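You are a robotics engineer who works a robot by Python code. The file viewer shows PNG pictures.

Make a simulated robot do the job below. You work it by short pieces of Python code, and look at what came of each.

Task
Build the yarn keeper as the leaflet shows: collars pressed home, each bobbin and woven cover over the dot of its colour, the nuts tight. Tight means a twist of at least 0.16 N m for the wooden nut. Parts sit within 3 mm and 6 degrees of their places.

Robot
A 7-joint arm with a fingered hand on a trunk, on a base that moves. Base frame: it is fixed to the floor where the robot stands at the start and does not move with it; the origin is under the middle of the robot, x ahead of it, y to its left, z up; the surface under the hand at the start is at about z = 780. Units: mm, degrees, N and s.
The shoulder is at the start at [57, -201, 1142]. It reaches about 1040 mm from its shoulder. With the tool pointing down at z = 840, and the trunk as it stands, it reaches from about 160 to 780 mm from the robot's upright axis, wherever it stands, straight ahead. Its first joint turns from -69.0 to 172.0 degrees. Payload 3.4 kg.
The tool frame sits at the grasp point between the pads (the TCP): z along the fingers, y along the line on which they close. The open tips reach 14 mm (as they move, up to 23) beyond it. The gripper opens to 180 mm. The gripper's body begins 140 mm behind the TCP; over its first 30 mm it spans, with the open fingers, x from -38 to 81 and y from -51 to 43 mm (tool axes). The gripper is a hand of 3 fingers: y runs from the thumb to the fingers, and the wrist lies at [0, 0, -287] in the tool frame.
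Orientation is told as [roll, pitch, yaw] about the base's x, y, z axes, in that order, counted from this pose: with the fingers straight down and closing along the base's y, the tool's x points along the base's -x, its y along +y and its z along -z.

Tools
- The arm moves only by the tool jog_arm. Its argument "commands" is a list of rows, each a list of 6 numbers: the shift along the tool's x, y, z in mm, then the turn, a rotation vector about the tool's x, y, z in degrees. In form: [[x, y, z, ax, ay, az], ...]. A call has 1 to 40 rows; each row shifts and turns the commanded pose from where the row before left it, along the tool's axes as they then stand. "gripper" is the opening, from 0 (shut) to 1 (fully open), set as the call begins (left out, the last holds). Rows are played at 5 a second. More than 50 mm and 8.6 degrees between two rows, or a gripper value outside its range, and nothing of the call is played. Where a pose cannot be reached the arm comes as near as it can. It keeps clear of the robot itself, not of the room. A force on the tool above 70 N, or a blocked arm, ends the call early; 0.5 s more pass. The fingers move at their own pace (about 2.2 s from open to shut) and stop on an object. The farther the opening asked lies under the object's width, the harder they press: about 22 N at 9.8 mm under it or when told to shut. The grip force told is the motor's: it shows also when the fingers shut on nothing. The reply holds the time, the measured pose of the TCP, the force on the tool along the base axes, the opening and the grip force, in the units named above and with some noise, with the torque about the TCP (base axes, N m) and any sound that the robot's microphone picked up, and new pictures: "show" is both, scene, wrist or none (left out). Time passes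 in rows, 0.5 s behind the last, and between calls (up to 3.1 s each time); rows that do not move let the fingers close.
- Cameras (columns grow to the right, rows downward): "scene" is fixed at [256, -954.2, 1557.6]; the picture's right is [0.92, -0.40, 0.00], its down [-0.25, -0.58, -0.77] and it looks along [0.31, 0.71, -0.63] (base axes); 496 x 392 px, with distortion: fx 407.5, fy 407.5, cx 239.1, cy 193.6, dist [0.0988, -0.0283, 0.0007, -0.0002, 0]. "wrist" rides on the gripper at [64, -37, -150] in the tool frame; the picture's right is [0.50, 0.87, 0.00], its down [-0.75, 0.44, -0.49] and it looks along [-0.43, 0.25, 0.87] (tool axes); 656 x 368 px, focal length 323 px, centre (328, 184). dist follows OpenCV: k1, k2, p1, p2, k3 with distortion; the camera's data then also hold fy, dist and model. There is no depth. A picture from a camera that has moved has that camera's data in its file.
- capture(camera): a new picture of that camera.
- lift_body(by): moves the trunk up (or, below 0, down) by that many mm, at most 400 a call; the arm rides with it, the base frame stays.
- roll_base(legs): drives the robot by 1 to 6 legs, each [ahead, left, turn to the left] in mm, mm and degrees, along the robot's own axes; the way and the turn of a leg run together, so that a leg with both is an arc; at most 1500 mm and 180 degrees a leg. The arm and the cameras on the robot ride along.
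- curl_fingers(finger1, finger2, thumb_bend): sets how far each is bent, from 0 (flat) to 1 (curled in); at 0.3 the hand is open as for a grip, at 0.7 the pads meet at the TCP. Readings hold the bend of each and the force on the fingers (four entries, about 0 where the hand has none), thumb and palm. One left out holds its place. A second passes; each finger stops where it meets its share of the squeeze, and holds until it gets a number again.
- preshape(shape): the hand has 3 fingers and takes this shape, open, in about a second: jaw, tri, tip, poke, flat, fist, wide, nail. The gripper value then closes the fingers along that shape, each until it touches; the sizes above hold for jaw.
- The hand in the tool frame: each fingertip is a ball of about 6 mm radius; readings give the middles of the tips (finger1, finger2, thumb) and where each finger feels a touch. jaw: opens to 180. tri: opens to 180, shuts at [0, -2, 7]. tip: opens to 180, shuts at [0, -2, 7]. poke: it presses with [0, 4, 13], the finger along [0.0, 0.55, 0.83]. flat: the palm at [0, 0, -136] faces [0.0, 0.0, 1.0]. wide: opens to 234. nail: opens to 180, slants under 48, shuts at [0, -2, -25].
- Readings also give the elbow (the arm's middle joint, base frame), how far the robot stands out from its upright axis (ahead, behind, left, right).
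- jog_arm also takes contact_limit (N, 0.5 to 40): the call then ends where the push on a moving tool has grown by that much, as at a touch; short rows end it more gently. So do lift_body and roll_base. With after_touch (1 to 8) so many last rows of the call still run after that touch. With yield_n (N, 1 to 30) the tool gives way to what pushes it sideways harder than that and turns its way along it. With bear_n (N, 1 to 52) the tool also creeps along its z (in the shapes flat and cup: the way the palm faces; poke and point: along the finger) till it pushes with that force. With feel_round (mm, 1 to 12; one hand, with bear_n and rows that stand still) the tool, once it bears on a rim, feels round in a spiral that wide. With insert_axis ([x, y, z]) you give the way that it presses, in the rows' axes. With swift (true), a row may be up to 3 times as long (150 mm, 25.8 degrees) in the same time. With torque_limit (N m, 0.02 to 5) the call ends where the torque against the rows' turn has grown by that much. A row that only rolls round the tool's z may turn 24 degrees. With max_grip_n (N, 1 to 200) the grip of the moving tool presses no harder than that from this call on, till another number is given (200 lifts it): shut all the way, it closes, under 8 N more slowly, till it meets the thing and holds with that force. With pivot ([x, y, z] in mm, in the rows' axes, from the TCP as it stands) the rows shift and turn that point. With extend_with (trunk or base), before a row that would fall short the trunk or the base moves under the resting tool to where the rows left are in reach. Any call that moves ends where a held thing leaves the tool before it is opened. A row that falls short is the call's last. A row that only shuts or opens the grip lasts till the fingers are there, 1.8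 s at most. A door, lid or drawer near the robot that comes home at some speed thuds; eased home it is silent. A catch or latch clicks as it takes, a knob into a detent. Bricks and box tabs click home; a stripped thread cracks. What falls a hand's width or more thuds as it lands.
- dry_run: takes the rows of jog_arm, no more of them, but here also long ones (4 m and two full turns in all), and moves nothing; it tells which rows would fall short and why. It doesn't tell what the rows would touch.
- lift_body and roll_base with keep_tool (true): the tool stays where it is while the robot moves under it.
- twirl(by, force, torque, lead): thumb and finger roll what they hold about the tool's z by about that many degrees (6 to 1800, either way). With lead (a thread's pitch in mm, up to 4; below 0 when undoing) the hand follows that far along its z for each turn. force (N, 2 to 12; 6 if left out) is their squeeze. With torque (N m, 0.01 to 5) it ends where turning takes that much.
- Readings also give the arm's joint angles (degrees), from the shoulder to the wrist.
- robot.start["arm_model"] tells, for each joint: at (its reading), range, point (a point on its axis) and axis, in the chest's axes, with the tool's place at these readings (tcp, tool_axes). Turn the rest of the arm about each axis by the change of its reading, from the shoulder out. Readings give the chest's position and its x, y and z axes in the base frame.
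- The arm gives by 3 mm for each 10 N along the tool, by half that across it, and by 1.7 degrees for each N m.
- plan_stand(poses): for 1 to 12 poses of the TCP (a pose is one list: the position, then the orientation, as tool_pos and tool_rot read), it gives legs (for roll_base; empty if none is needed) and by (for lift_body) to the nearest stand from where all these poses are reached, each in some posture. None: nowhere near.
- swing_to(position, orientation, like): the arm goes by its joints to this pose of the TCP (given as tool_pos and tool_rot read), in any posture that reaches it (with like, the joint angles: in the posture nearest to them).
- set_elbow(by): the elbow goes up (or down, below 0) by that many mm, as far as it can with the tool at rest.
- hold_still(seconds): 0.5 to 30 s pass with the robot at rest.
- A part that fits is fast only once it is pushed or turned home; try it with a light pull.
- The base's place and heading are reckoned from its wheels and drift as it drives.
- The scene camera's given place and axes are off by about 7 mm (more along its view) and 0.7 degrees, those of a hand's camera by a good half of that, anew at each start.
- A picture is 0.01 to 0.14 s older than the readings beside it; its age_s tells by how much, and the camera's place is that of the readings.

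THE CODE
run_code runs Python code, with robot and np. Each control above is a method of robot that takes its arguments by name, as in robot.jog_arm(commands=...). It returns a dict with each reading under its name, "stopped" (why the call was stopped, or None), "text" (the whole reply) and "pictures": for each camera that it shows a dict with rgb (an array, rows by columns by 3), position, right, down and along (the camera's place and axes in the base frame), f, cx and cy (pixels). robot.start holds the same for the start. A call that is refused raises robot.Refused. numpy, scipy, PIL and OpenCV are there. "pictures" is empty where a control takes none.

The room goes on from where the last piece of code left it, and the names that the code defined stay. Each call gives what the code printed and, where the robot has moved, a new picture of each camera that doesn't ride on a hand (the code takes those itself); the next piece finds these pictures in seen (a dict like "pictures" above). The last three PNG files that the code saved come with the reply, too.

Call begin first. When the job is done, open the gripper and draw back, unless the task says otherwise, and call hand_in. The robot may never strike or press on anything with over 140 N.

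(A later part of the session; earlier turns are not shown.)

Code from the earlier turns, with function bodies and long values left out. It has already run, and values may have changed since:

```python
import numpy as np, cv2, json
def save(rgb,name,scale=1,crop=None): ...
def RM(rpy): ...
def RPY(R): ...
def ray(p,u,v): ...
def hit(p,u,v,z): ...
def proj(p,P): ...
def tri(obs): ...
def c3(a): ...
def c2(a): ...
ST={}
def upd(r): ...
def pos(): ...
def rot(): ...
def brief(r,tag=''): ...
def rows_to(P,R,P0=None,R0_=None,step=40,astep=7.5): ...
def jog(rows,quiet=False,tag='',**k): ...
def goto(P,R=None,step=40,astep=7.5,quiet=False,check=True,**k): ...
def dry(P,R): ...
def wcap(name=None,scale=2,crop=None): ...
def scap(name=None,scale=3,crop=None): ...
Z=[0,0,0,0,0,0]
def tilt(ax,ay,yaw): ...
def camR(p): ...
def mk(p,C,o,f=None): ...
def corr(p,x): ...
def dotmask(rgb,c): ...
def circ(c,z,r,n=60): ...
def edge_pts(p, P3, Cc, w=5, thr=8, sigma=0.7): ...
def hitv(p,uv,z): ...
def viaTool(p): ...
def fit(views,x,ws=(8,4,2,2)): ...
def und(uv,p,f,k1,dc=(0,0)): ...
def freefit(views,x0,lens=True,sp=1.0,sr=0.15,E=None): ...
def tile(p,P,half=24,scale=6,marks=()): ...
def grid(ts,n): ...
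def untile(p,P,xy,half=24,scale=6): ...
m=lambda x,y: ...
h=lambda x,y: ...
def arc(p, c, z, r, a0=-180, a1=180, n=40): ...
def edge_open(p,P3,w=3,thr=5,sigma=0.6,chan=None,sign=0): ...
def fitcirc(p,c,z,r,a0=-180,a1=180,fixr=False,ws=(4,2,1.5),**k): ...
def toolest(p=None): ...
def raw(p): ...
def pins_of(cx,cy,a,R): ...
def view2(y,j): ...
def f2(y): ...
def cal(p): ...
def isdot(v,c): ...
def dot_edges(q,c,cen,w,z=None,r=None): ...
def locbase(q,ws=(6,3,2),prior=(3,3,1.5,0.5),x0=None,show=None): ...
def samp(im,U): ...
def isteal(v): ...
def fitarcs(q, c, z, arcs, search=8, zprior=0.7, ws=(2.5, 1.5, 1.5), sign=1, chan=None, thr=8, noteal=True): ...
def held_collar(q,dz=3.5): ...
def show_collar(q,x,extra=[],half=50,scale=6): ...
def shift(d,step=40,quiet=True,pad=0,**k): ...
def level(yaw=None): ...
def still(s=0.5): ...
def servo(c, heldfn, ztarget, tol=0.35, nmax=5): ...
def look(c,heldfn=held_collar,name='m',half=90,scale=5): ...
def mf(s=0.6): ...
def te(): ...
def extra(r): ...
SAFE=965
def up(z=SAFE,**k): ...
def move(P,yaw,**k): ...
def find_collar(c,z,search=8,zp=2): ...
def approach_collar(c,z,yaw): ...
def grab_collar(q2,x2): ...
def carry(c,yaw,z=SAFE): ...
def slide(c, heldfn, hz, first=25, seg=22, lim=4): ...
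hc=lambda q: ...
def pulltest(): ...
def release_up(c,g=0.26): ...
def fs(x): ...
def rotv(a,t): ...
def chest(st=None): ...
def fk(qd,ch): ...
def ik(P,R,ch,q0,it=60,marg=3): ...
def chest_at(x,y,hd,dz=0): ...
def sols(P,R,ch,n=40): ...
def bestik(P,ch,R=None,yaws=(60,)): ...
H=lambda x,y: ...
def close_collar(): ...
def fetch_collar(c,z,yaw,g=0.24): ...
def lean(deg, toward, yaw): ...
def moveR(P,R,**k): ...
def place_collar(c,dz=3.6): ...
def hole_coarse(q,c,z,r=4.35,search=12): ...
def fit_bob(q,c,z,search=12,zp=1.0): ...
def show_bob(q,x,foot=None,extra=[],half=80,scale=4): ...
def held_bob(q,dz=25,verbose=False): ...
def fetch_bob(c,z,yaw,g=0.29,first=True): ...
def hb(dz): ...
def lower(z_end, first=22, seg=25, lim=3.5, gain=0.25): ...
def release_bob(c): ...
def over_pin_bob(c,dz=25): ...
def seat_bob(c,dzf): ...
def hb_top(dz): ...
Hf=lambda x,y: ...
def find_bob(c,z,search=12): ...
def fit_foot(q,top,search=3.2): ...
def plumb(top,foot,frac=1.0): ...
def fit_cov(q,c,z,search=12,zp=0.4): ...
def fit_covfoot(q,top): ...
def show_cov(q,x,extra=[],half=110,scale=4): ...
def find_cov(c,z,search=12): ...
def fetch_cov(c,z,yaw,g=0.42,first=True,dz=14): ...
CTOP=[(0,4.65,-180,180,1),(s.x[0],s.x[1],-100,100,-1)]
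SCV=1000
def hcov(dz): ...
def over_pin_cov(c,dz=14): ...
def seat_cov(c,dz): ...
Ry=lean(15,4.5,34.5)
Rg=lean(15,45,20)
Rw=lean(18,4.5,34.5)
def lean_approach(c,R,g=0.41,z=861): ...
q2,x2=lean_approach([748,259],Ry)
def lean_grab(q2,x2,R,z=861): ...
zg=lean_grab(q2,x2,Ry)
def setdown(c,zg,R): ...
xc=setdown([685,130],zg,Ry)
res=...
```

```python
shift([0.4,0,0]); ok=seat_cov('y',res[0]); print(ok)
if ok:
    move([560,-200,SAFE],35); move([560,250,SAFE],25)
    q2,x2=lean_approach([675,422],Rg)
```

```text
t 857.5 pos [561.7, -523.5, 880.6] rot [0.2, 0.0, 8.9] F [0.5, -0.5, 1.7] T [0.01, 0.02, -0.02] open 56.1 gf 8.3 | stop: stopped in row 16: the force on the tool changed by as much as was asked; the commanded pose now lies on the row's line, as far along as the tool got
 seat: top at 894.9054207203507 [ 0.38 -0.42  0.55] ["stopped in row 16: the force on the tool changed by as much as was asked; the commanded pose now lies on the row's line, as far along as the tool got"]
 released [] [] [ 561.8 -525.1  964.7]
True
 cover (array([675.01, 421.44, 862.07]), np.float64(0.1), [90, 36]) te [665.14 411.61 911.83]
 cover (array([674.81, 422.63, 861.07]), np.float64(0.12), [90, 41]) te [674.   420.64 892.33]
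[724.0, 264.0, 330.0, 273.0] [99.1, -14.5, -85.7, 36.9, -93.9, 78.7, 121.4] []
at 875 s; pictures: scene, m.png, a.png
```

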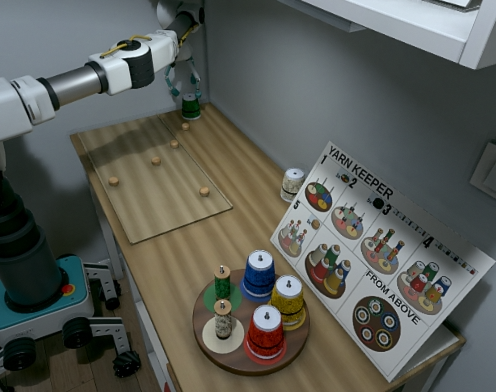

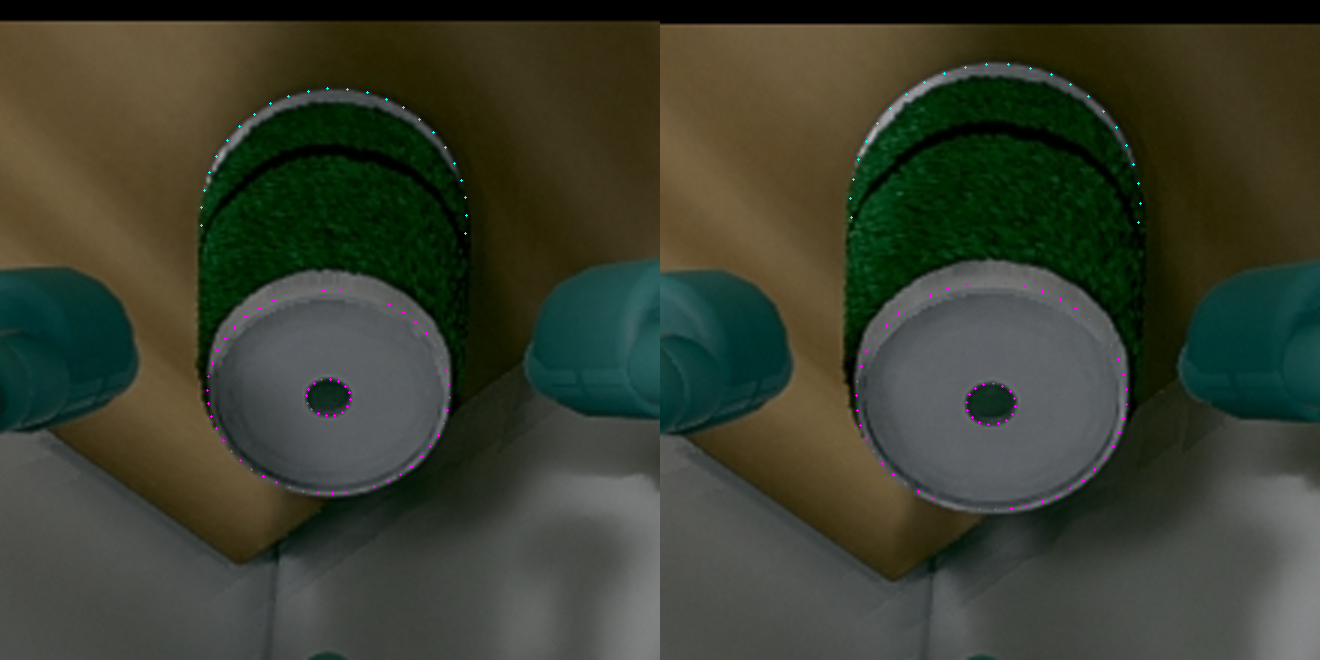

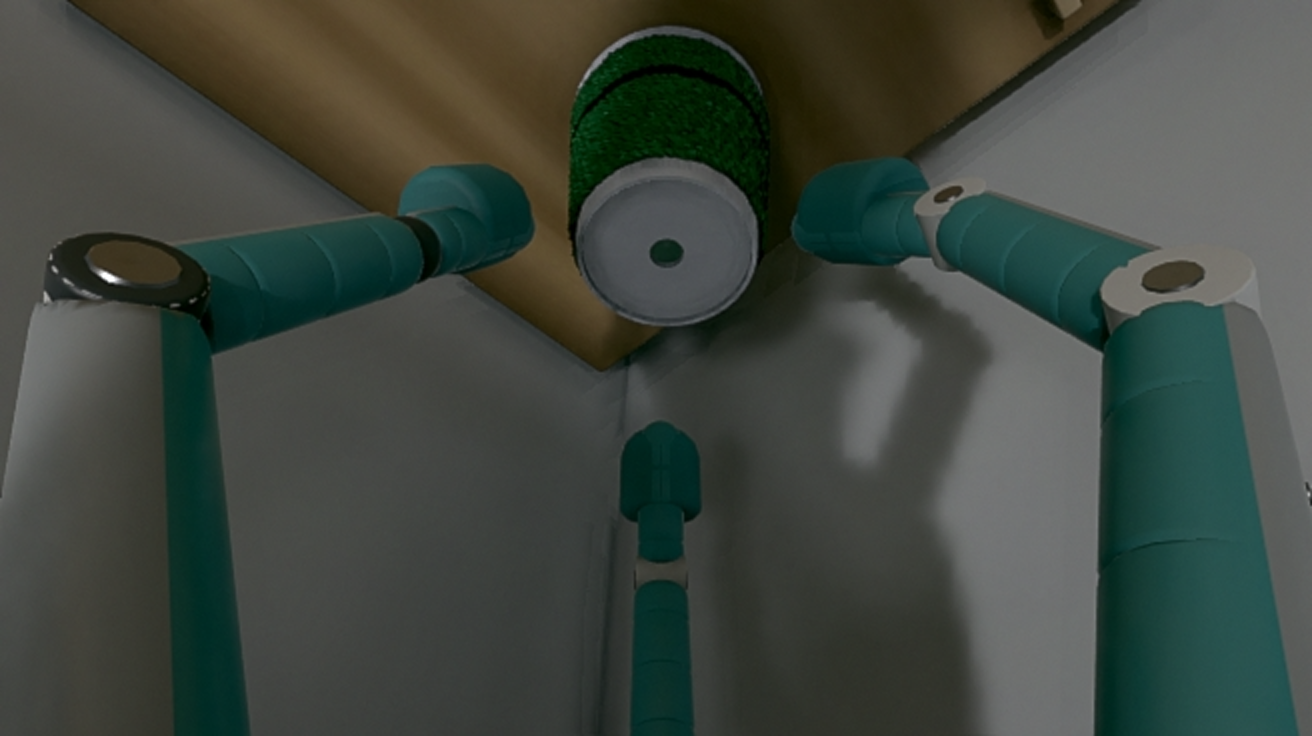

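```python
zg=lean_grab(q2,x2,Rg)
if zg:
    shift([0,-5,20],step=10); xc=setdown([680,120],zg,Rg)
    if xc is not None:
        ok=fetch_cov(xc[:2],861,34.5,first=False); print(ok)
        if ok:
            up(SCV,step=25); move([600,50,SCV],35,step=30); res=over_pin_cov('g',14); print(res)
```

```text
cover (array([675.3 , 422.94, 861.36]), np.float64(0.15), [90, 47]) te [674.   421.9  846.98]
[6.3, 6.5, 0.0, 0.1, 6.7, 0.0] [673.99 421.9  847.03] 57.6 []
 held [ 1.2   1.45 14.66] (np.float64(0.2), [90, 46]) foot-top [  0.64   0.76 -80.  ] (np.float64(0.04), [15]) [-0.26  0.19 -0.43] 57.4 []
 t 902.2 pos [682.1, 120.1, 847.7] rot [6.4, -13.6, 19.3] F [0.3, 0.2, 2.7] T [-0.01, 0.01, 0.01] open 57.2 gf 7.9 | stop: stopped in row 10: the force on the tool changed by as much as was asked; the commanded pose now lies on the row's line, as far along as the tool got
 down [681.59 119.84 847.26] 847.0313393959431 ["stopped in row 10: the force on the tool changed by as much as was asked; the commanded pose now lies on the row's line, as far along as the tool got"]
[]
 cover (array([683.38, 121.32, 861.1 ]), np.float64(0.13), [90, 50]) te [682.32 119.44 911.96]
 cover (array([683.53, 121.13, 861.04]), np.float64(0.06), [90, 50]) te [682.59 121.43 911.72]
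 cover (array([684.37, 122.01, 861.13]), np.float64(0.08), [90, 50]) te [684.11 122.12 885.14]
 cover (array([683.99, 121.32, 861.11]), np.float64(0.17), [90, 50]) te [684.06 120.91 847.31]
[7.0, 7.1, 0.1, 0.1, 7.4, 0.0] [683.95 122.23 846.28] 56.5 []
 held [-0.65  0.6  14.63] (np.float64(0.18), [88, 50]) [-0.13 -0.32 -0.48] 56.5 [7.0, 7.1, 0.1, 0.0, 7.4, 0.0] []
True
[107.7, 84.7, -78.3, 80.7, -92.6, 112.1, 53.4] 55.9
 held [-0.2  -0.23 14.64] (np.float64(0.18), [90, 45]) foot-top [ -0.22   0.77 -80.  ] (np.float64(0.04), [15]) base [-2.21  0.01  0.32 -0.14] {'g': 40, 'b': 28, 'r': 10, 'y': 31, 'w': 22} 0.14
 servo [-0.27  0.74 -5.04] | base [-1.98 -1.1  -0.24 -0.18] 112 0.1 | held [-0.05 -0.18 14.44] (np.float64(0.11), [90, 43]) te [ 454.   -435.19  903.75] 55.8
 servo [-1.03 -4.46  2.05] | base [-2.05 -0.84 -0.   -0.18] 109 0.11 | held [ 0.72  3.5  12.03] (np.float64(0.21), [26, 10]) te [ 453.93 -433.41  899.31] 55.8
 servo [ 0.97  3.13 -1.58] | base [-2.51 -0.73 -0.06 -0.18] 119 0.11 | held [-0.04  0.2  14.3 ] (np.float64(0.1), [90, 43]) te [ 452.21 -437.6   900.61] 55.8
 servo [ 0.    0.91 -0.5 ] | base [-1.89 -0.51  0.69 -0.15] 114 0.09 | held [-0.13  0.11 14.29] (np.float64(0.09), [82, 45]) te [ 453.86 -435.09  900.29] 55.8
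 servo [-0.17 -0.94  0.43] | base [-1.99 -0.67 -0.28 -0.19] 109 0.1 | held [-0.05  0.27 14.1 ] (np.float64(0.08), [74, 44]) te [ 453.91 -433.52  898.58] 55.8
(np.float64(14.103710501417481), array([-0.17, -0.94,  0.43]))
at 936 s; pictures: scene, m.png, g.png
```

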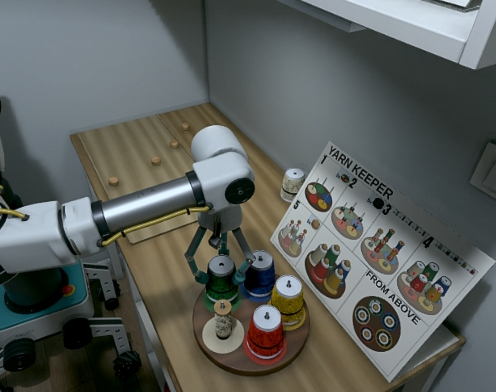

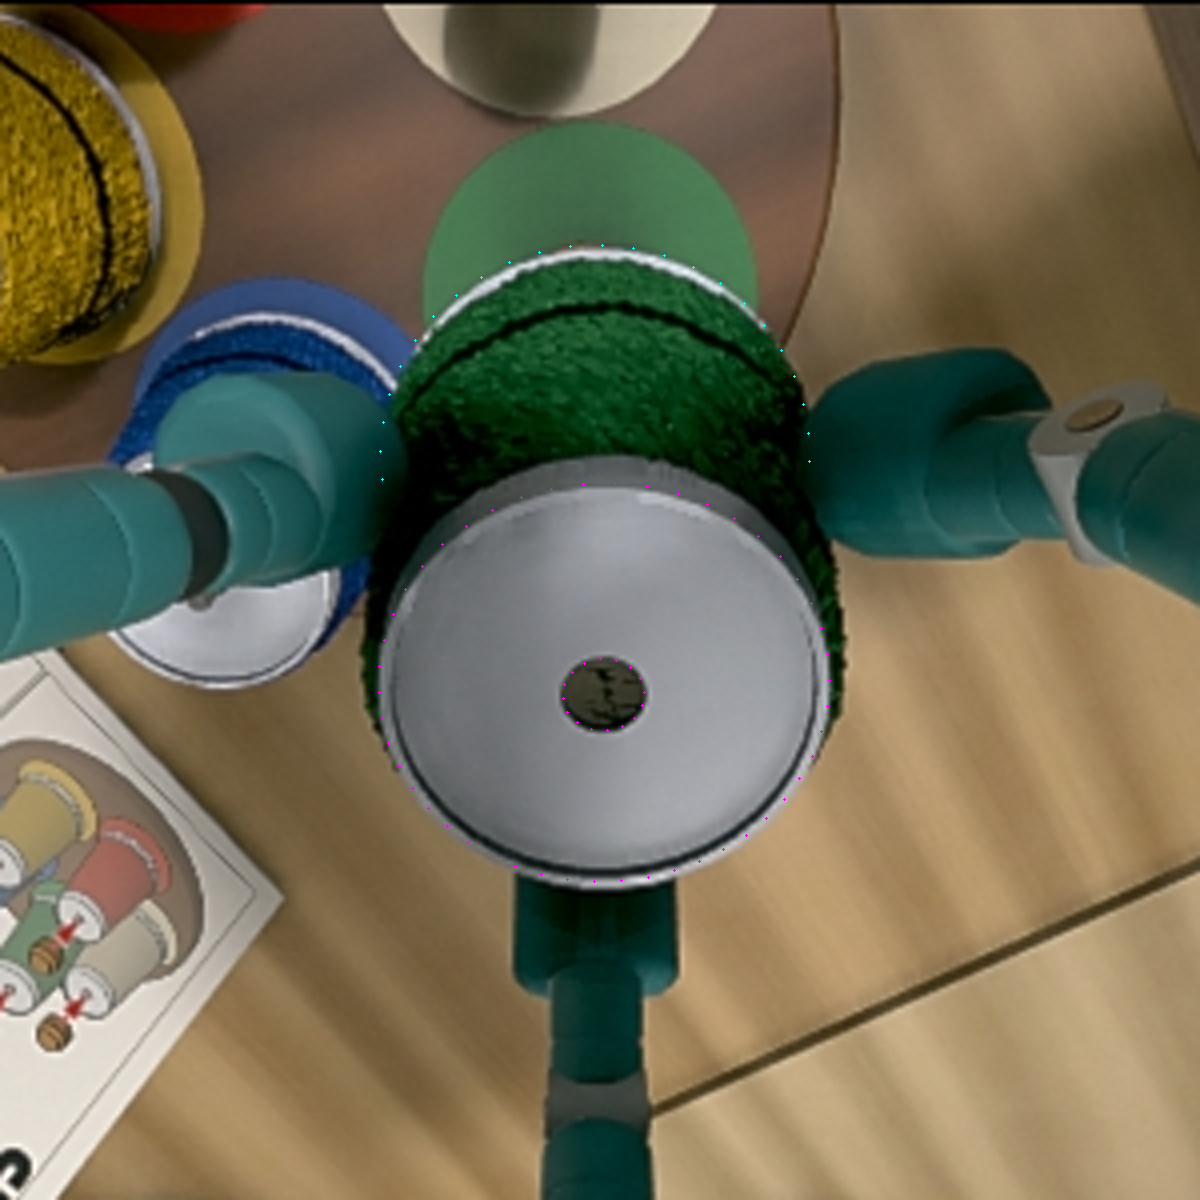

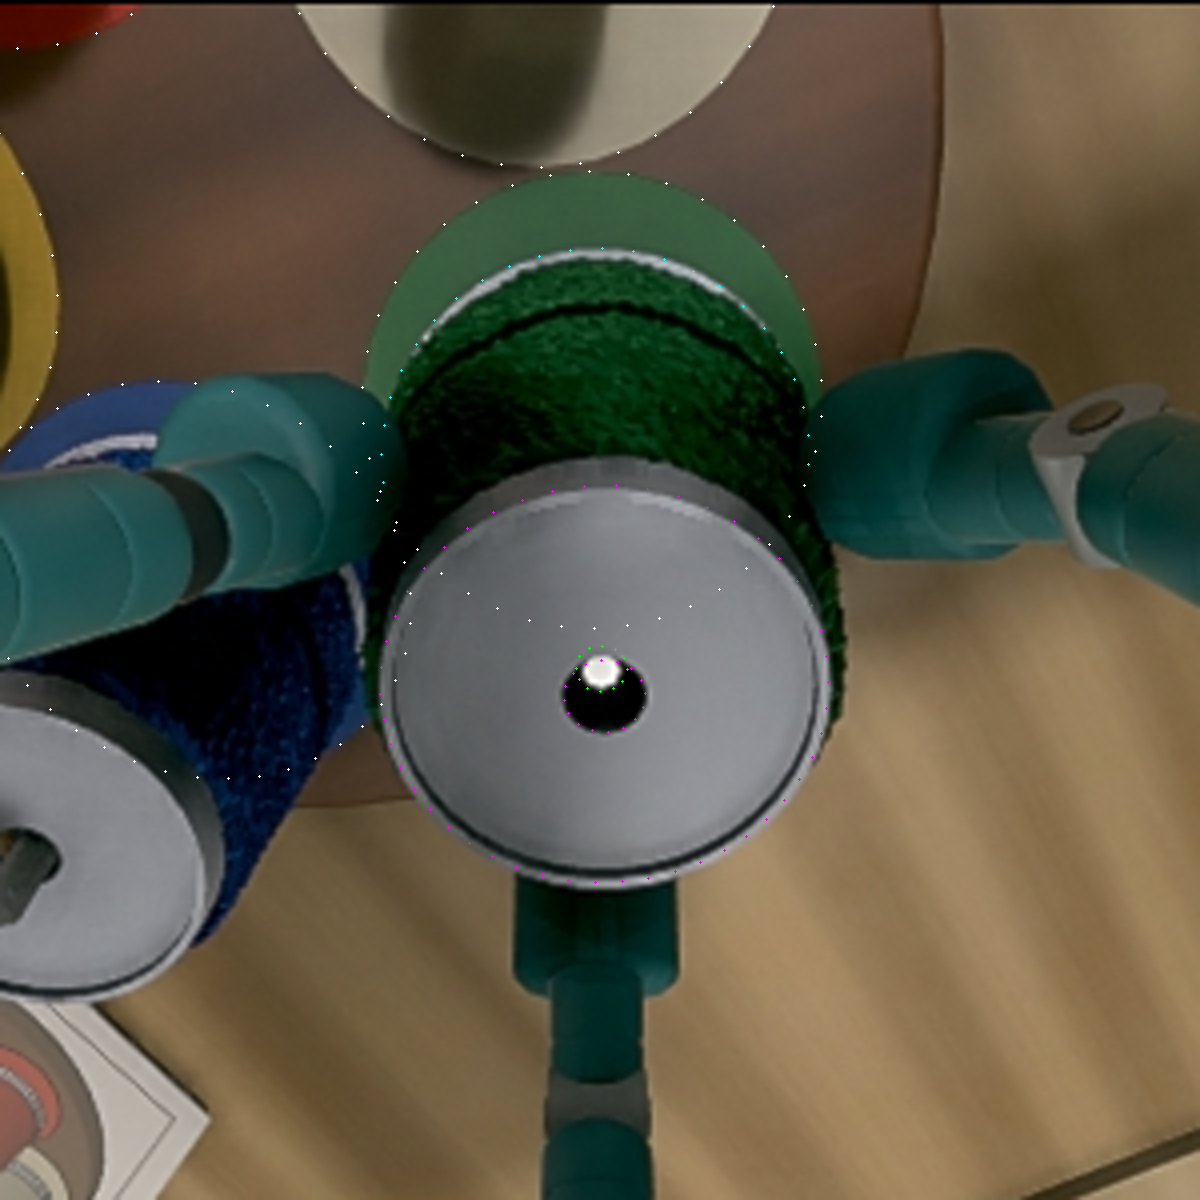

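```python
shift([0,-0.5,0]); ok=seat_cov('g',res[0]); print(ok)
if ok:
    move([540,-280,SAFE],35); move([660,-170,SAFE],34.5)
    q2,x2=lean_approach([792,-162],Rw,g=0.40)
```

```text
t 940.4 pos [453.2, -434.1, 879.8] rot [0.5, -0.1, 32.1] F [0.8, 0.1, 0.1] T [-0.02, 0.02, -0.01] open 55.8 gf 8.5 | stop: stopped in row 15: the force on the tool changed by as much as was asked; the commanded pose now lies on the row's line, as far along as the tool got
 seat: top at 893.9178532943355 [-0.21 -0.09  0.72] ["stopped in row 15: the force on the tool changed by as much as was asked; the commanded pose now lies on the row's line, as far along as the tool got"]
 released [] [] [ 453.8 -433.3  966.5]
True
 cover (array([ 791.38, -163.32,  861.83]), np.float64(0.17), [90, 40]) te [ 779.69 -163.8   913.04]
 cover (array([ 792.16, -162.54,  861.09]), np.float64(0.23), [90, 35]) te [ 790.71 -162.23  890.63]
[826.0, 264.0, 252.0, 513.0] [93.3, 41.6, -76.9, 57.4, -101.6, 79.3, 70.5] []
at 955 s; pictures: scene, m.png, a.png
```

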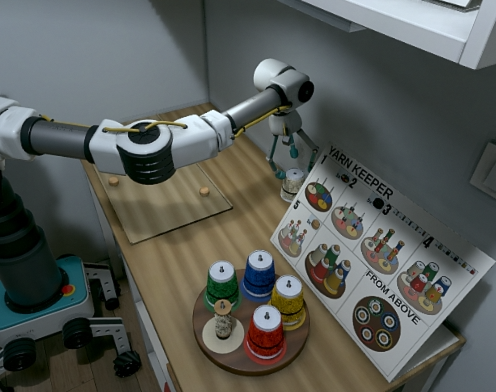

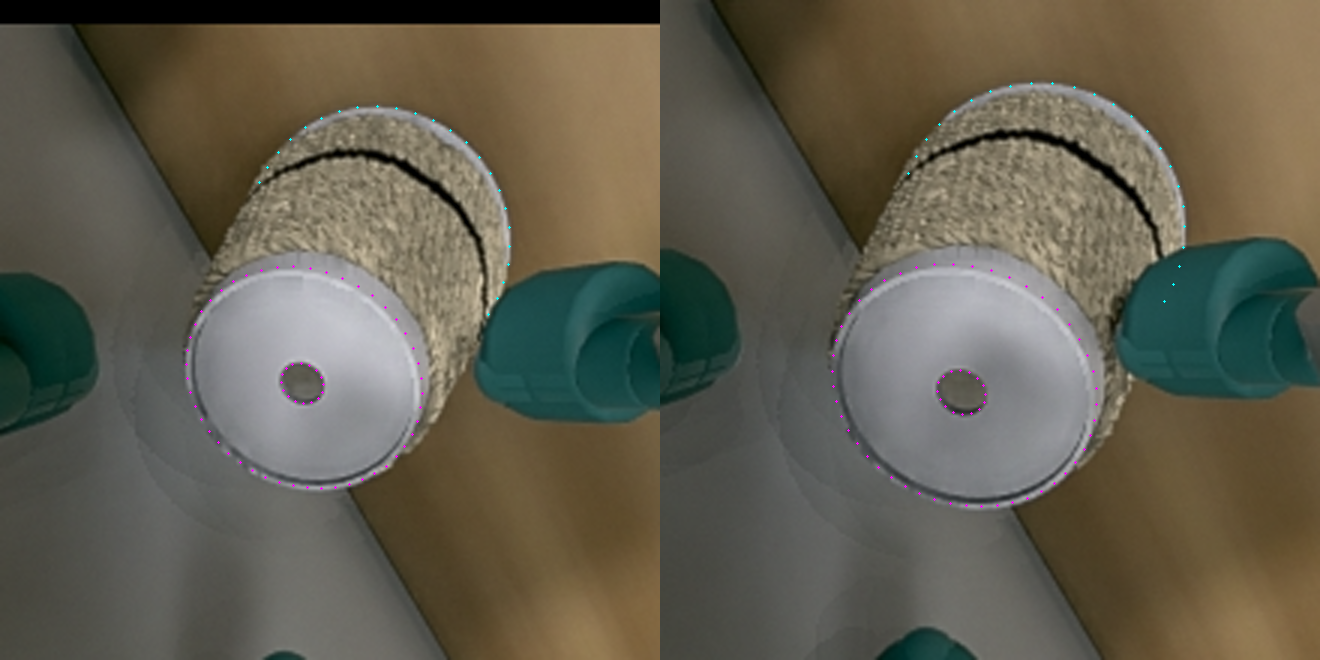

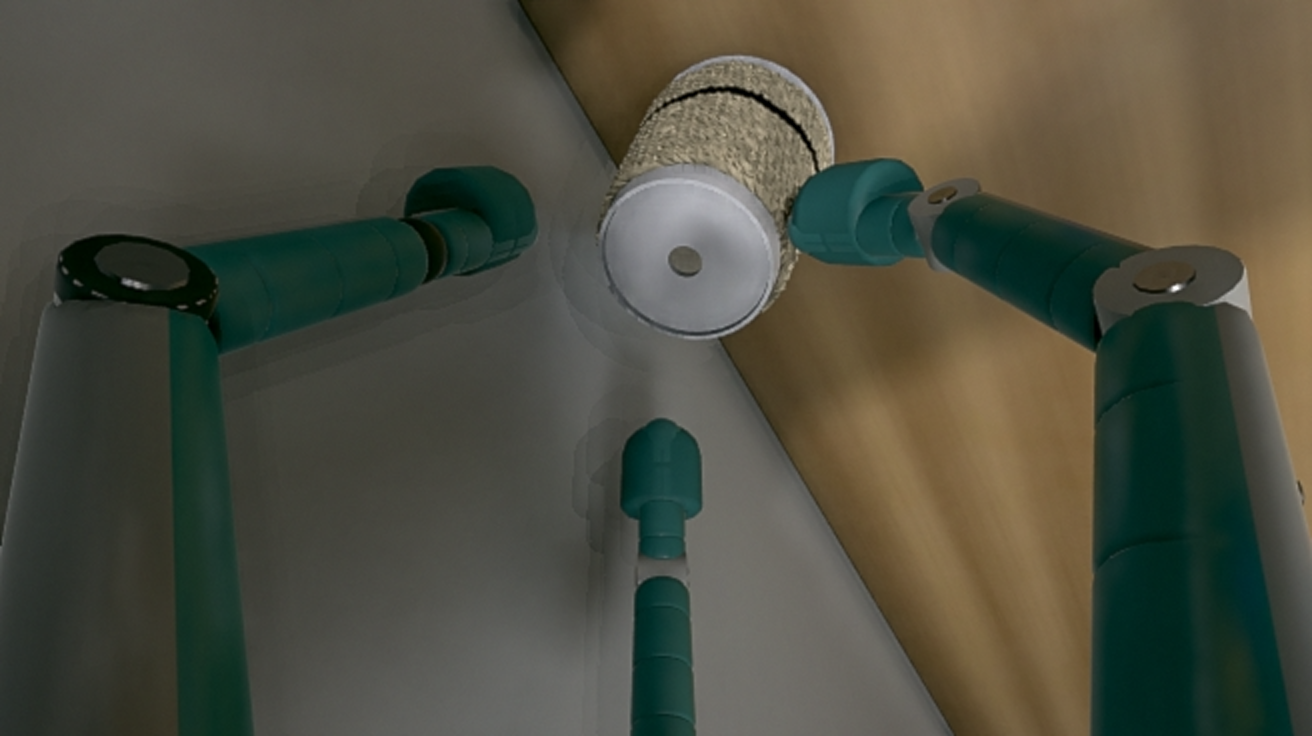

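```python
def hcov(dz):
    st={}
    def fn(q):
        if 'off' not in st:
            a=fit_cov(q,q['te'],q['te'][2]+dz,8,0.3); st['off']=a[0]-q['te']; return a
        return fitarcs(q,q['te']+st['off'],q['te'][2]+st['off'][2],CTOP,search=0,zprior=0.2,ws=(2,1.5,1.2),thr=5,noteal=False)
    return fn
zg=lean_grab(q2,x2,Rw)
if zg:
    xc=setdown([680,-135],zg,Rw)
    if xc is not None:
        ok=fetch_cov(xc[:2],861,60,first=False); print(ok)
        if ok:
            res=over_pin_cov('w',14); print(res)
```

```text
cover (array([ 792.34, -161.64,  860.91]), np.float64(0.09), [49, 34]) te [ 788.94 -162.19  847.67]
[6.8, 7.4, 0.0, 0.0, 7.7, 0.0] [ 789.96 -162.16  846.39] 57.8 []
 held [ 2.99  1.01 13.69] (np.float64(0.1), [52, 32]) foot-top [  1.95  -0.8  -80.  ] (np.float64(0.02), [15]) [-0.43  0.   -0.58] 57.6 []
 t 973.8 pos [680.8, -134.1, 847.6] rot [-9.2, -15.6, 35.7] F [1.3, 0.3, 0.7] T [0.01, 0.05, -0.01] open 57.1 gf 7.7 | stop: stopped in row 8: the force on the tool changed by as much as was asked; the commanded pose now lies on the row's line, as far along as the tool got
 down [ 680.75 -134.63  847.66] 846.3942223880691 ["stopped in row 8: the force on the tool changed by as much as was asked; the commanded pose now lies on the row's line, as far along as the tool got"]
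[]
 cover (array([ 684.69, -135.19,  861.64]), np.float64(0.1), [90, 46]) te [ 678.94 -134.56  912.28]
 cover (array([ 685.84, -135.06,  861.06]), np.float64(0.06), [90, 50]) te [ 685.85 -136.64  910.98]
 cover (array([ 686.46, -134.55,  861.  ]), np.float64(0.07), [90, 50]) te [ 686.74 -134.01  884.17]
 cover (array([ 685.74, -134.89,  861.13]), np.float64(0.15), [90, 50]) te [ 685.11 -135.09  848.3 ]
[7.3, 7.3, 0.0, 0.0, 7.3, 0.1] [ 685.49 -135.02  847.99] 55.5 []
 held [-0.77  0.34 13.1 ] (np.float64(0.14), [90, 50]) [-0.2  -0.32 -0.3 ] 55.5 [7.3, 7.2, 0.1, 0.1, 7.4, 0.0] []
True
[101.9, 87.9, -70.4, 71.8, -98.2, 113.0, -32.4] 55.9
 held [ 0.5  -0.47 13.98] (np.float64(0.21), [90, 40]) foot-top [ -3.19   3.21 -80.  ] (np.float64(0.13), [6]) base [-2.64 -0.46 -0.31 -0.13] {'g': 9, 'b': 12, 'r': 27, 'y': 1, 'w': 35} 0.1
 servo [ 0.93 -0.53 -6.66] | base [-2.42 -0.66  0.11 -0.18] 75 0.07 | held [ 0.44 -0.31 13.78] (np.float64(0.13), [90, 44]) te [ 420.01 -514.01  906.39] 56.2
 servo [-0.33  0.8  -0.  ] | base [-2.19 -0.2  -0.14 -0.14] 67 0.07 | held [ 0.37 -0.4  13.74] (np.float64(0.09), [90, 47]) te [ 421.59 -514.84  899.52] 56.0
 servo [ 0.13  0.32 -0.04] | base [-2.13 -0.2  -0.76 -0.11] 67 0.07 | held [ 0.32 -0.44 13.71] (np.float64(0.08), [90, 46]) te [ 421.25 -514.34  898.97] 56.0
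(np.float64(13.706595956914953), array([ 0.13,  0.32, -0.04]))
at 1005 s; pictures: scene, m.png, g.png
```

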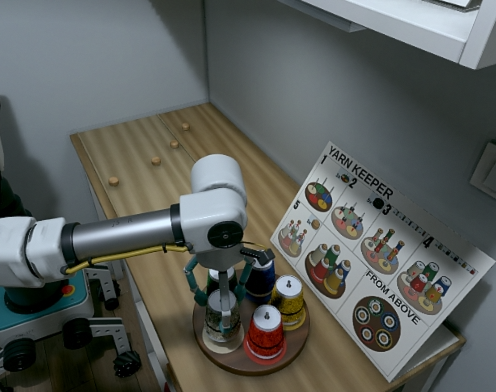

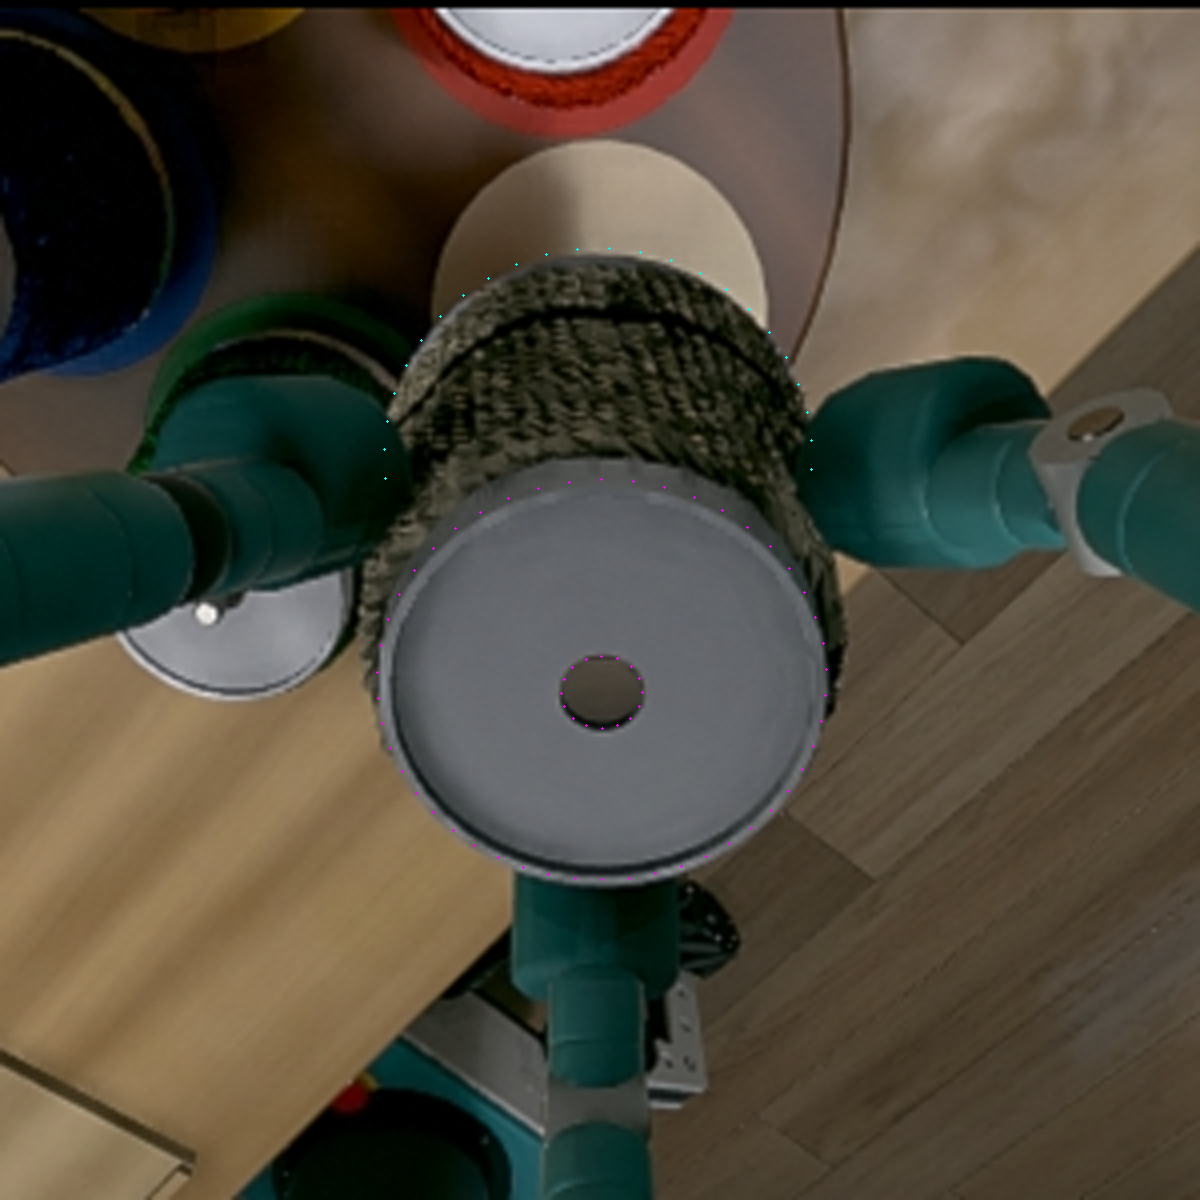

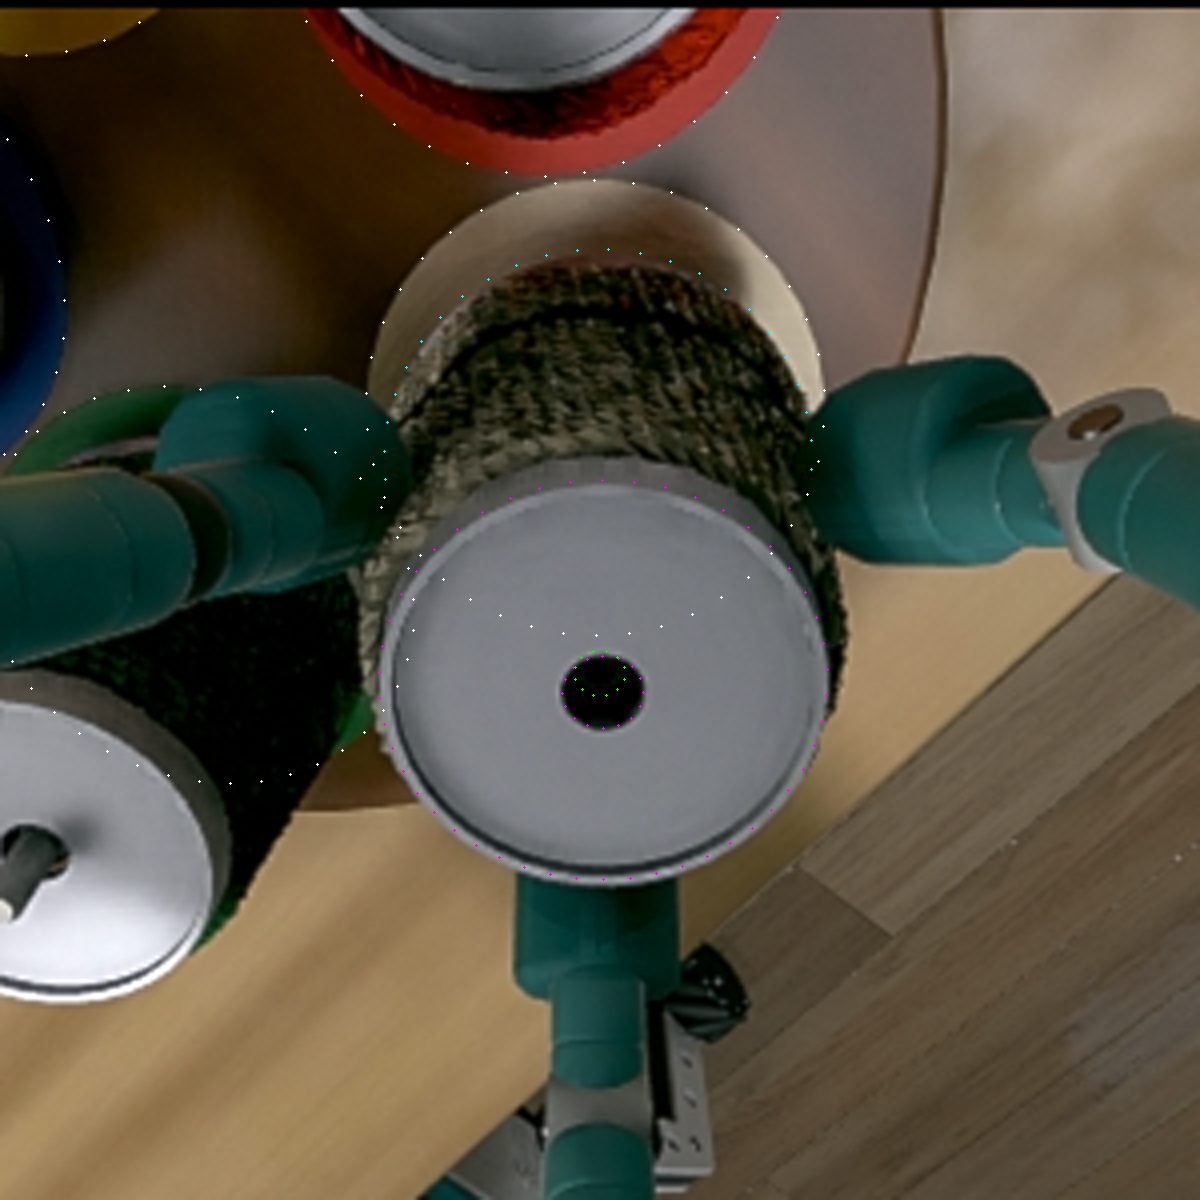

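```python
ok=seat_cov('w',res[0]); print(ok)
if ok:
    move([520,-280,SAFE],70); move([549,-64,SAFE],34.5,gripper=0.42)
    VN=[]
    for P,yaw in [([549,-64,850],34.5),([549,-64,850],124.5),([500,-64,845],-20),([549,-64,850],-30)]:
        move(P,yaw,step=25); still(0.6); VN.append(wcap())
    save(grid([tile(cal(p),[549,-64,798],45,8,[(circ([549,-64],787.5,14,24),(0,255,255))]) for p in VN],2),'m.png')
```

```text
t 1008.2 pos [421.2, -513.7, 882.2] rot [-0.1, -0.1, 104.4] F [0.1, 0.6, -0.3] T [0.01, -0.01, 0.01] open 56.0 gf 8.2 | stop: stopped in row 15: the force on the tool changed by as much as was asked; the commanded pose now lies on the row's line, as far along as the tool got
 seat: top at 895.7507358245455 [-0.39  0.11  0.  ] ["stopped in row 15: the force on the tool changed by as much as was asked; the commanded pose now lies on the row's line, as far along as the tool got"]
 released [] [] [ 420.9 -514.8  965. ]
True
at 1029 s; pictures: scene, a.png, m.png
```

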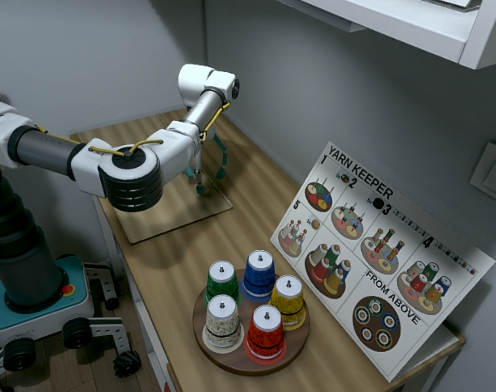

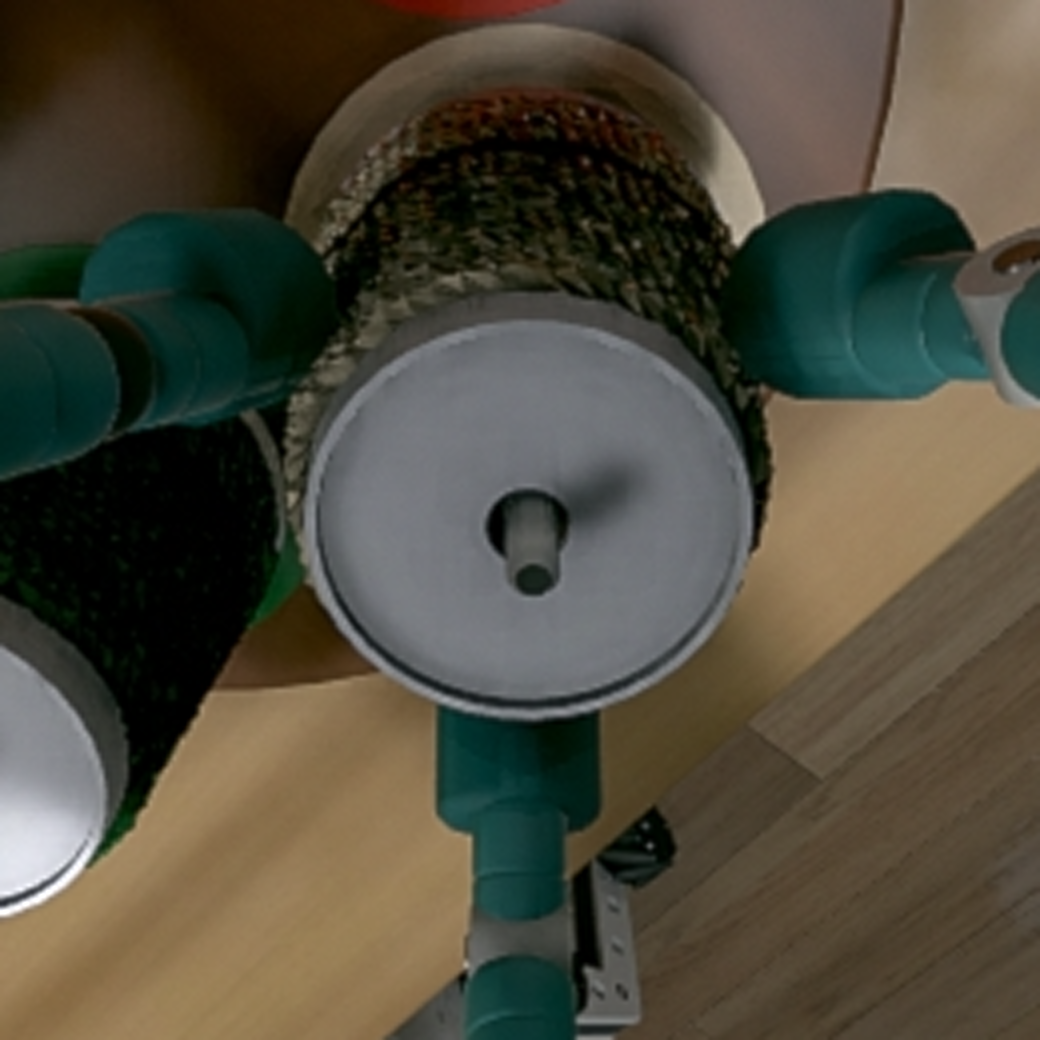

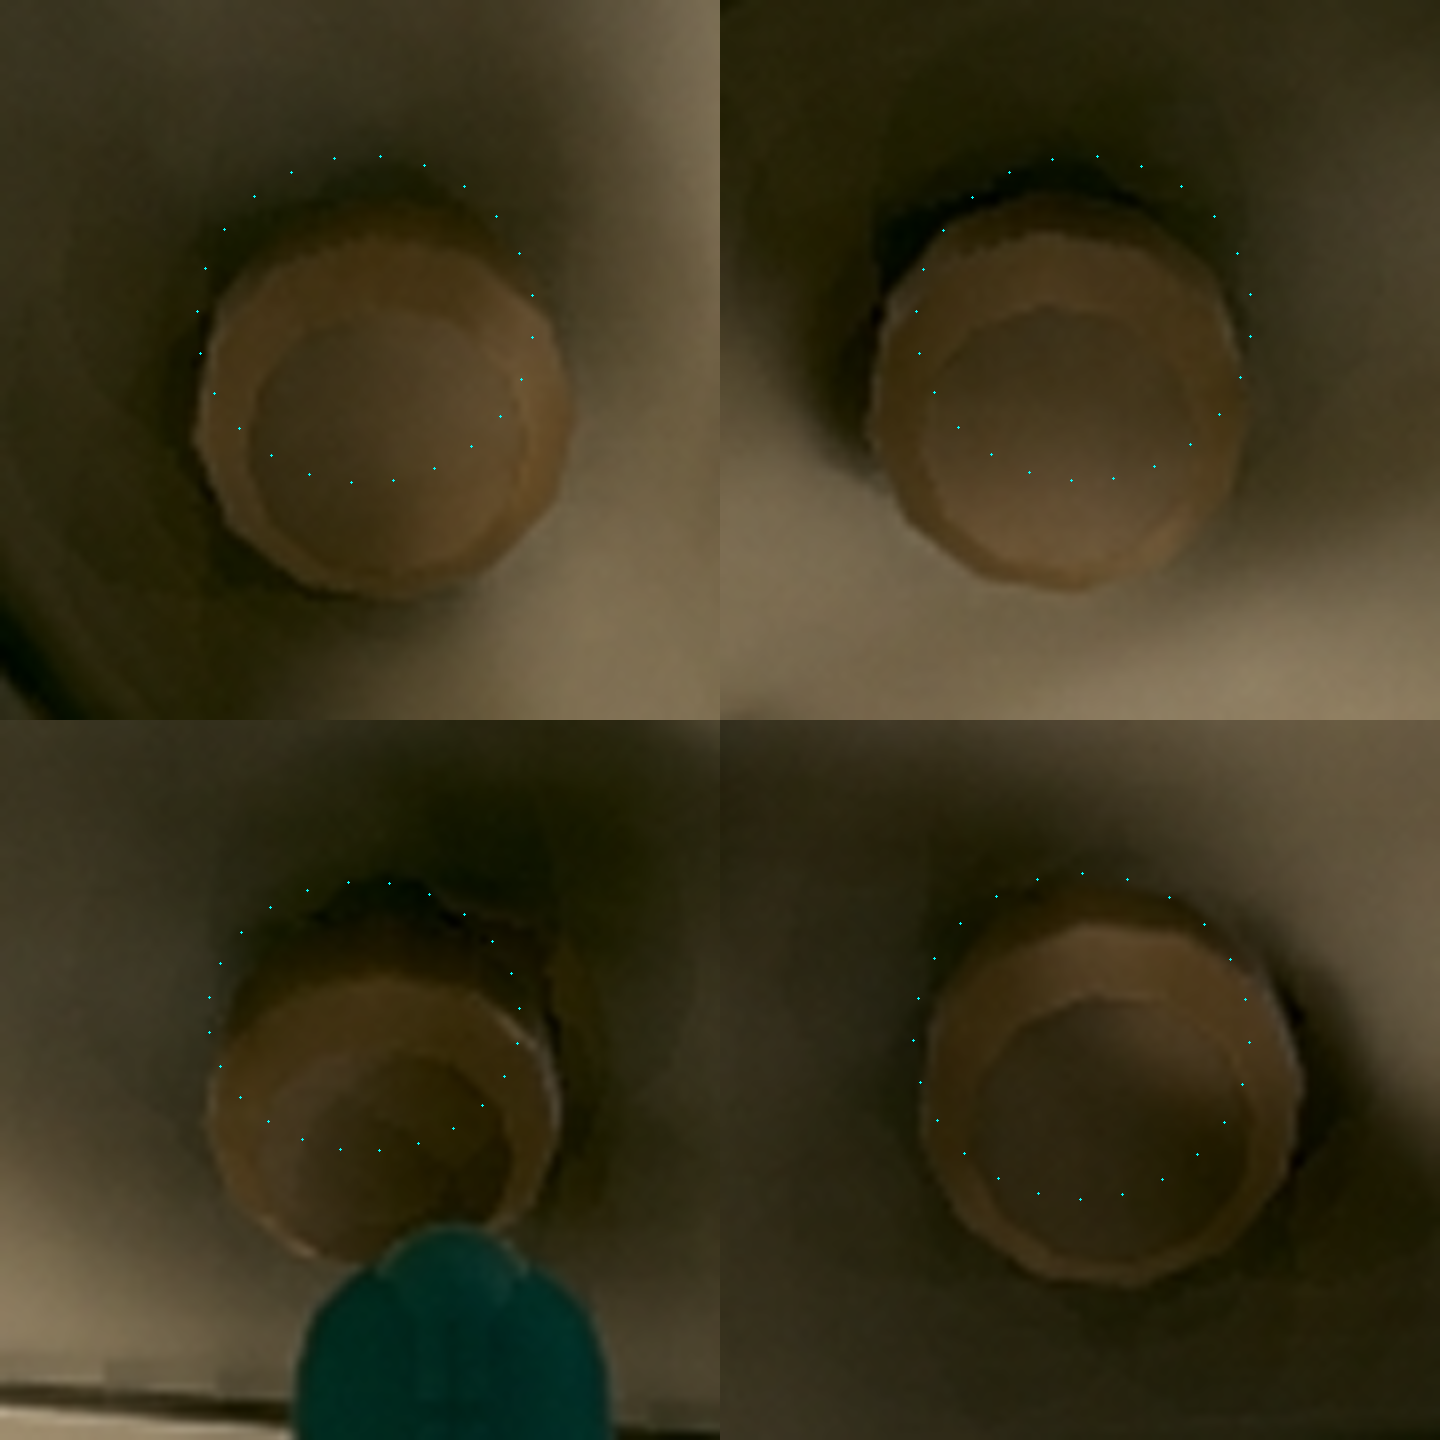

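```python
ut=lambda p,xy:(cal(p),*untile(cal(p),[549,-64,798],xy,45,8))
XT,res=tri([ut(p,xy) for p,xy in zip(VN,[(386,440),(1057,438),(383,1155),(1110,1128)])]); print(XT,res)
XS_,res=tri([ut(VN[i],xy) for i,xy in [(0,(383,419)),(1,(1058,413)),(3,(1111,1106))]]); print(XS_,res)
for p in VN:
    q=cal(p); print(fitcirc(q,XT,XT[2],10.5,ws=(2,1.5),thr=3),fitcirc(q,XS_,XS_[2],14.6,ws=(2,1.5),thr=3))
ts=[tile(cal(p),[549,-64,798],45,8,[(circ(XT,787.5,14.6,24),(0,255,255)),(circ(XT,XS_[2],14.6,24),(255,255,0)),(circ(XT,XT[2],10.5,24),(255,0,255))]) for p in VN]
save((255*(grid(ts,2)/255.)**0.6).astype(np.uint8),'m.png')
```

```text
[548.44 -61.8  810.  ] [array([-0.,  0.]), array([ 0.6, -0.1]), array([ 0.4, -0. ]), array([0.2, 0.2])]
[548.56 -61.64 804.74] [array([ 0.2, -0.1]), array([ 0.2, -0.1]), array([0.2, 0.2])]
(array([548.68, -61.49,  10.55]), np.float64(0.11), 35) (array([548.77, -61.3 ,  14.66]), np.float64(0.18), 39)
(array([548.28, -61.42,  10.47]), np.float64(0.12), 31) (array([548.22, -61.3 ,  14.66]), np.float64(0.12), 36)
(array([548.95, -62.08,  10.64]), np.float64(0.1), 33) (array([548.98, -61.94,  14.8 ]), np.float64(0.25), 34)
(array([548.75, -61.88,  10.58]), np.float64(0.11), 35) (array([548.77, -61.82,  14.68]), np.float64(0.13), 38)
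at 1029 s; pictures: m.png
```

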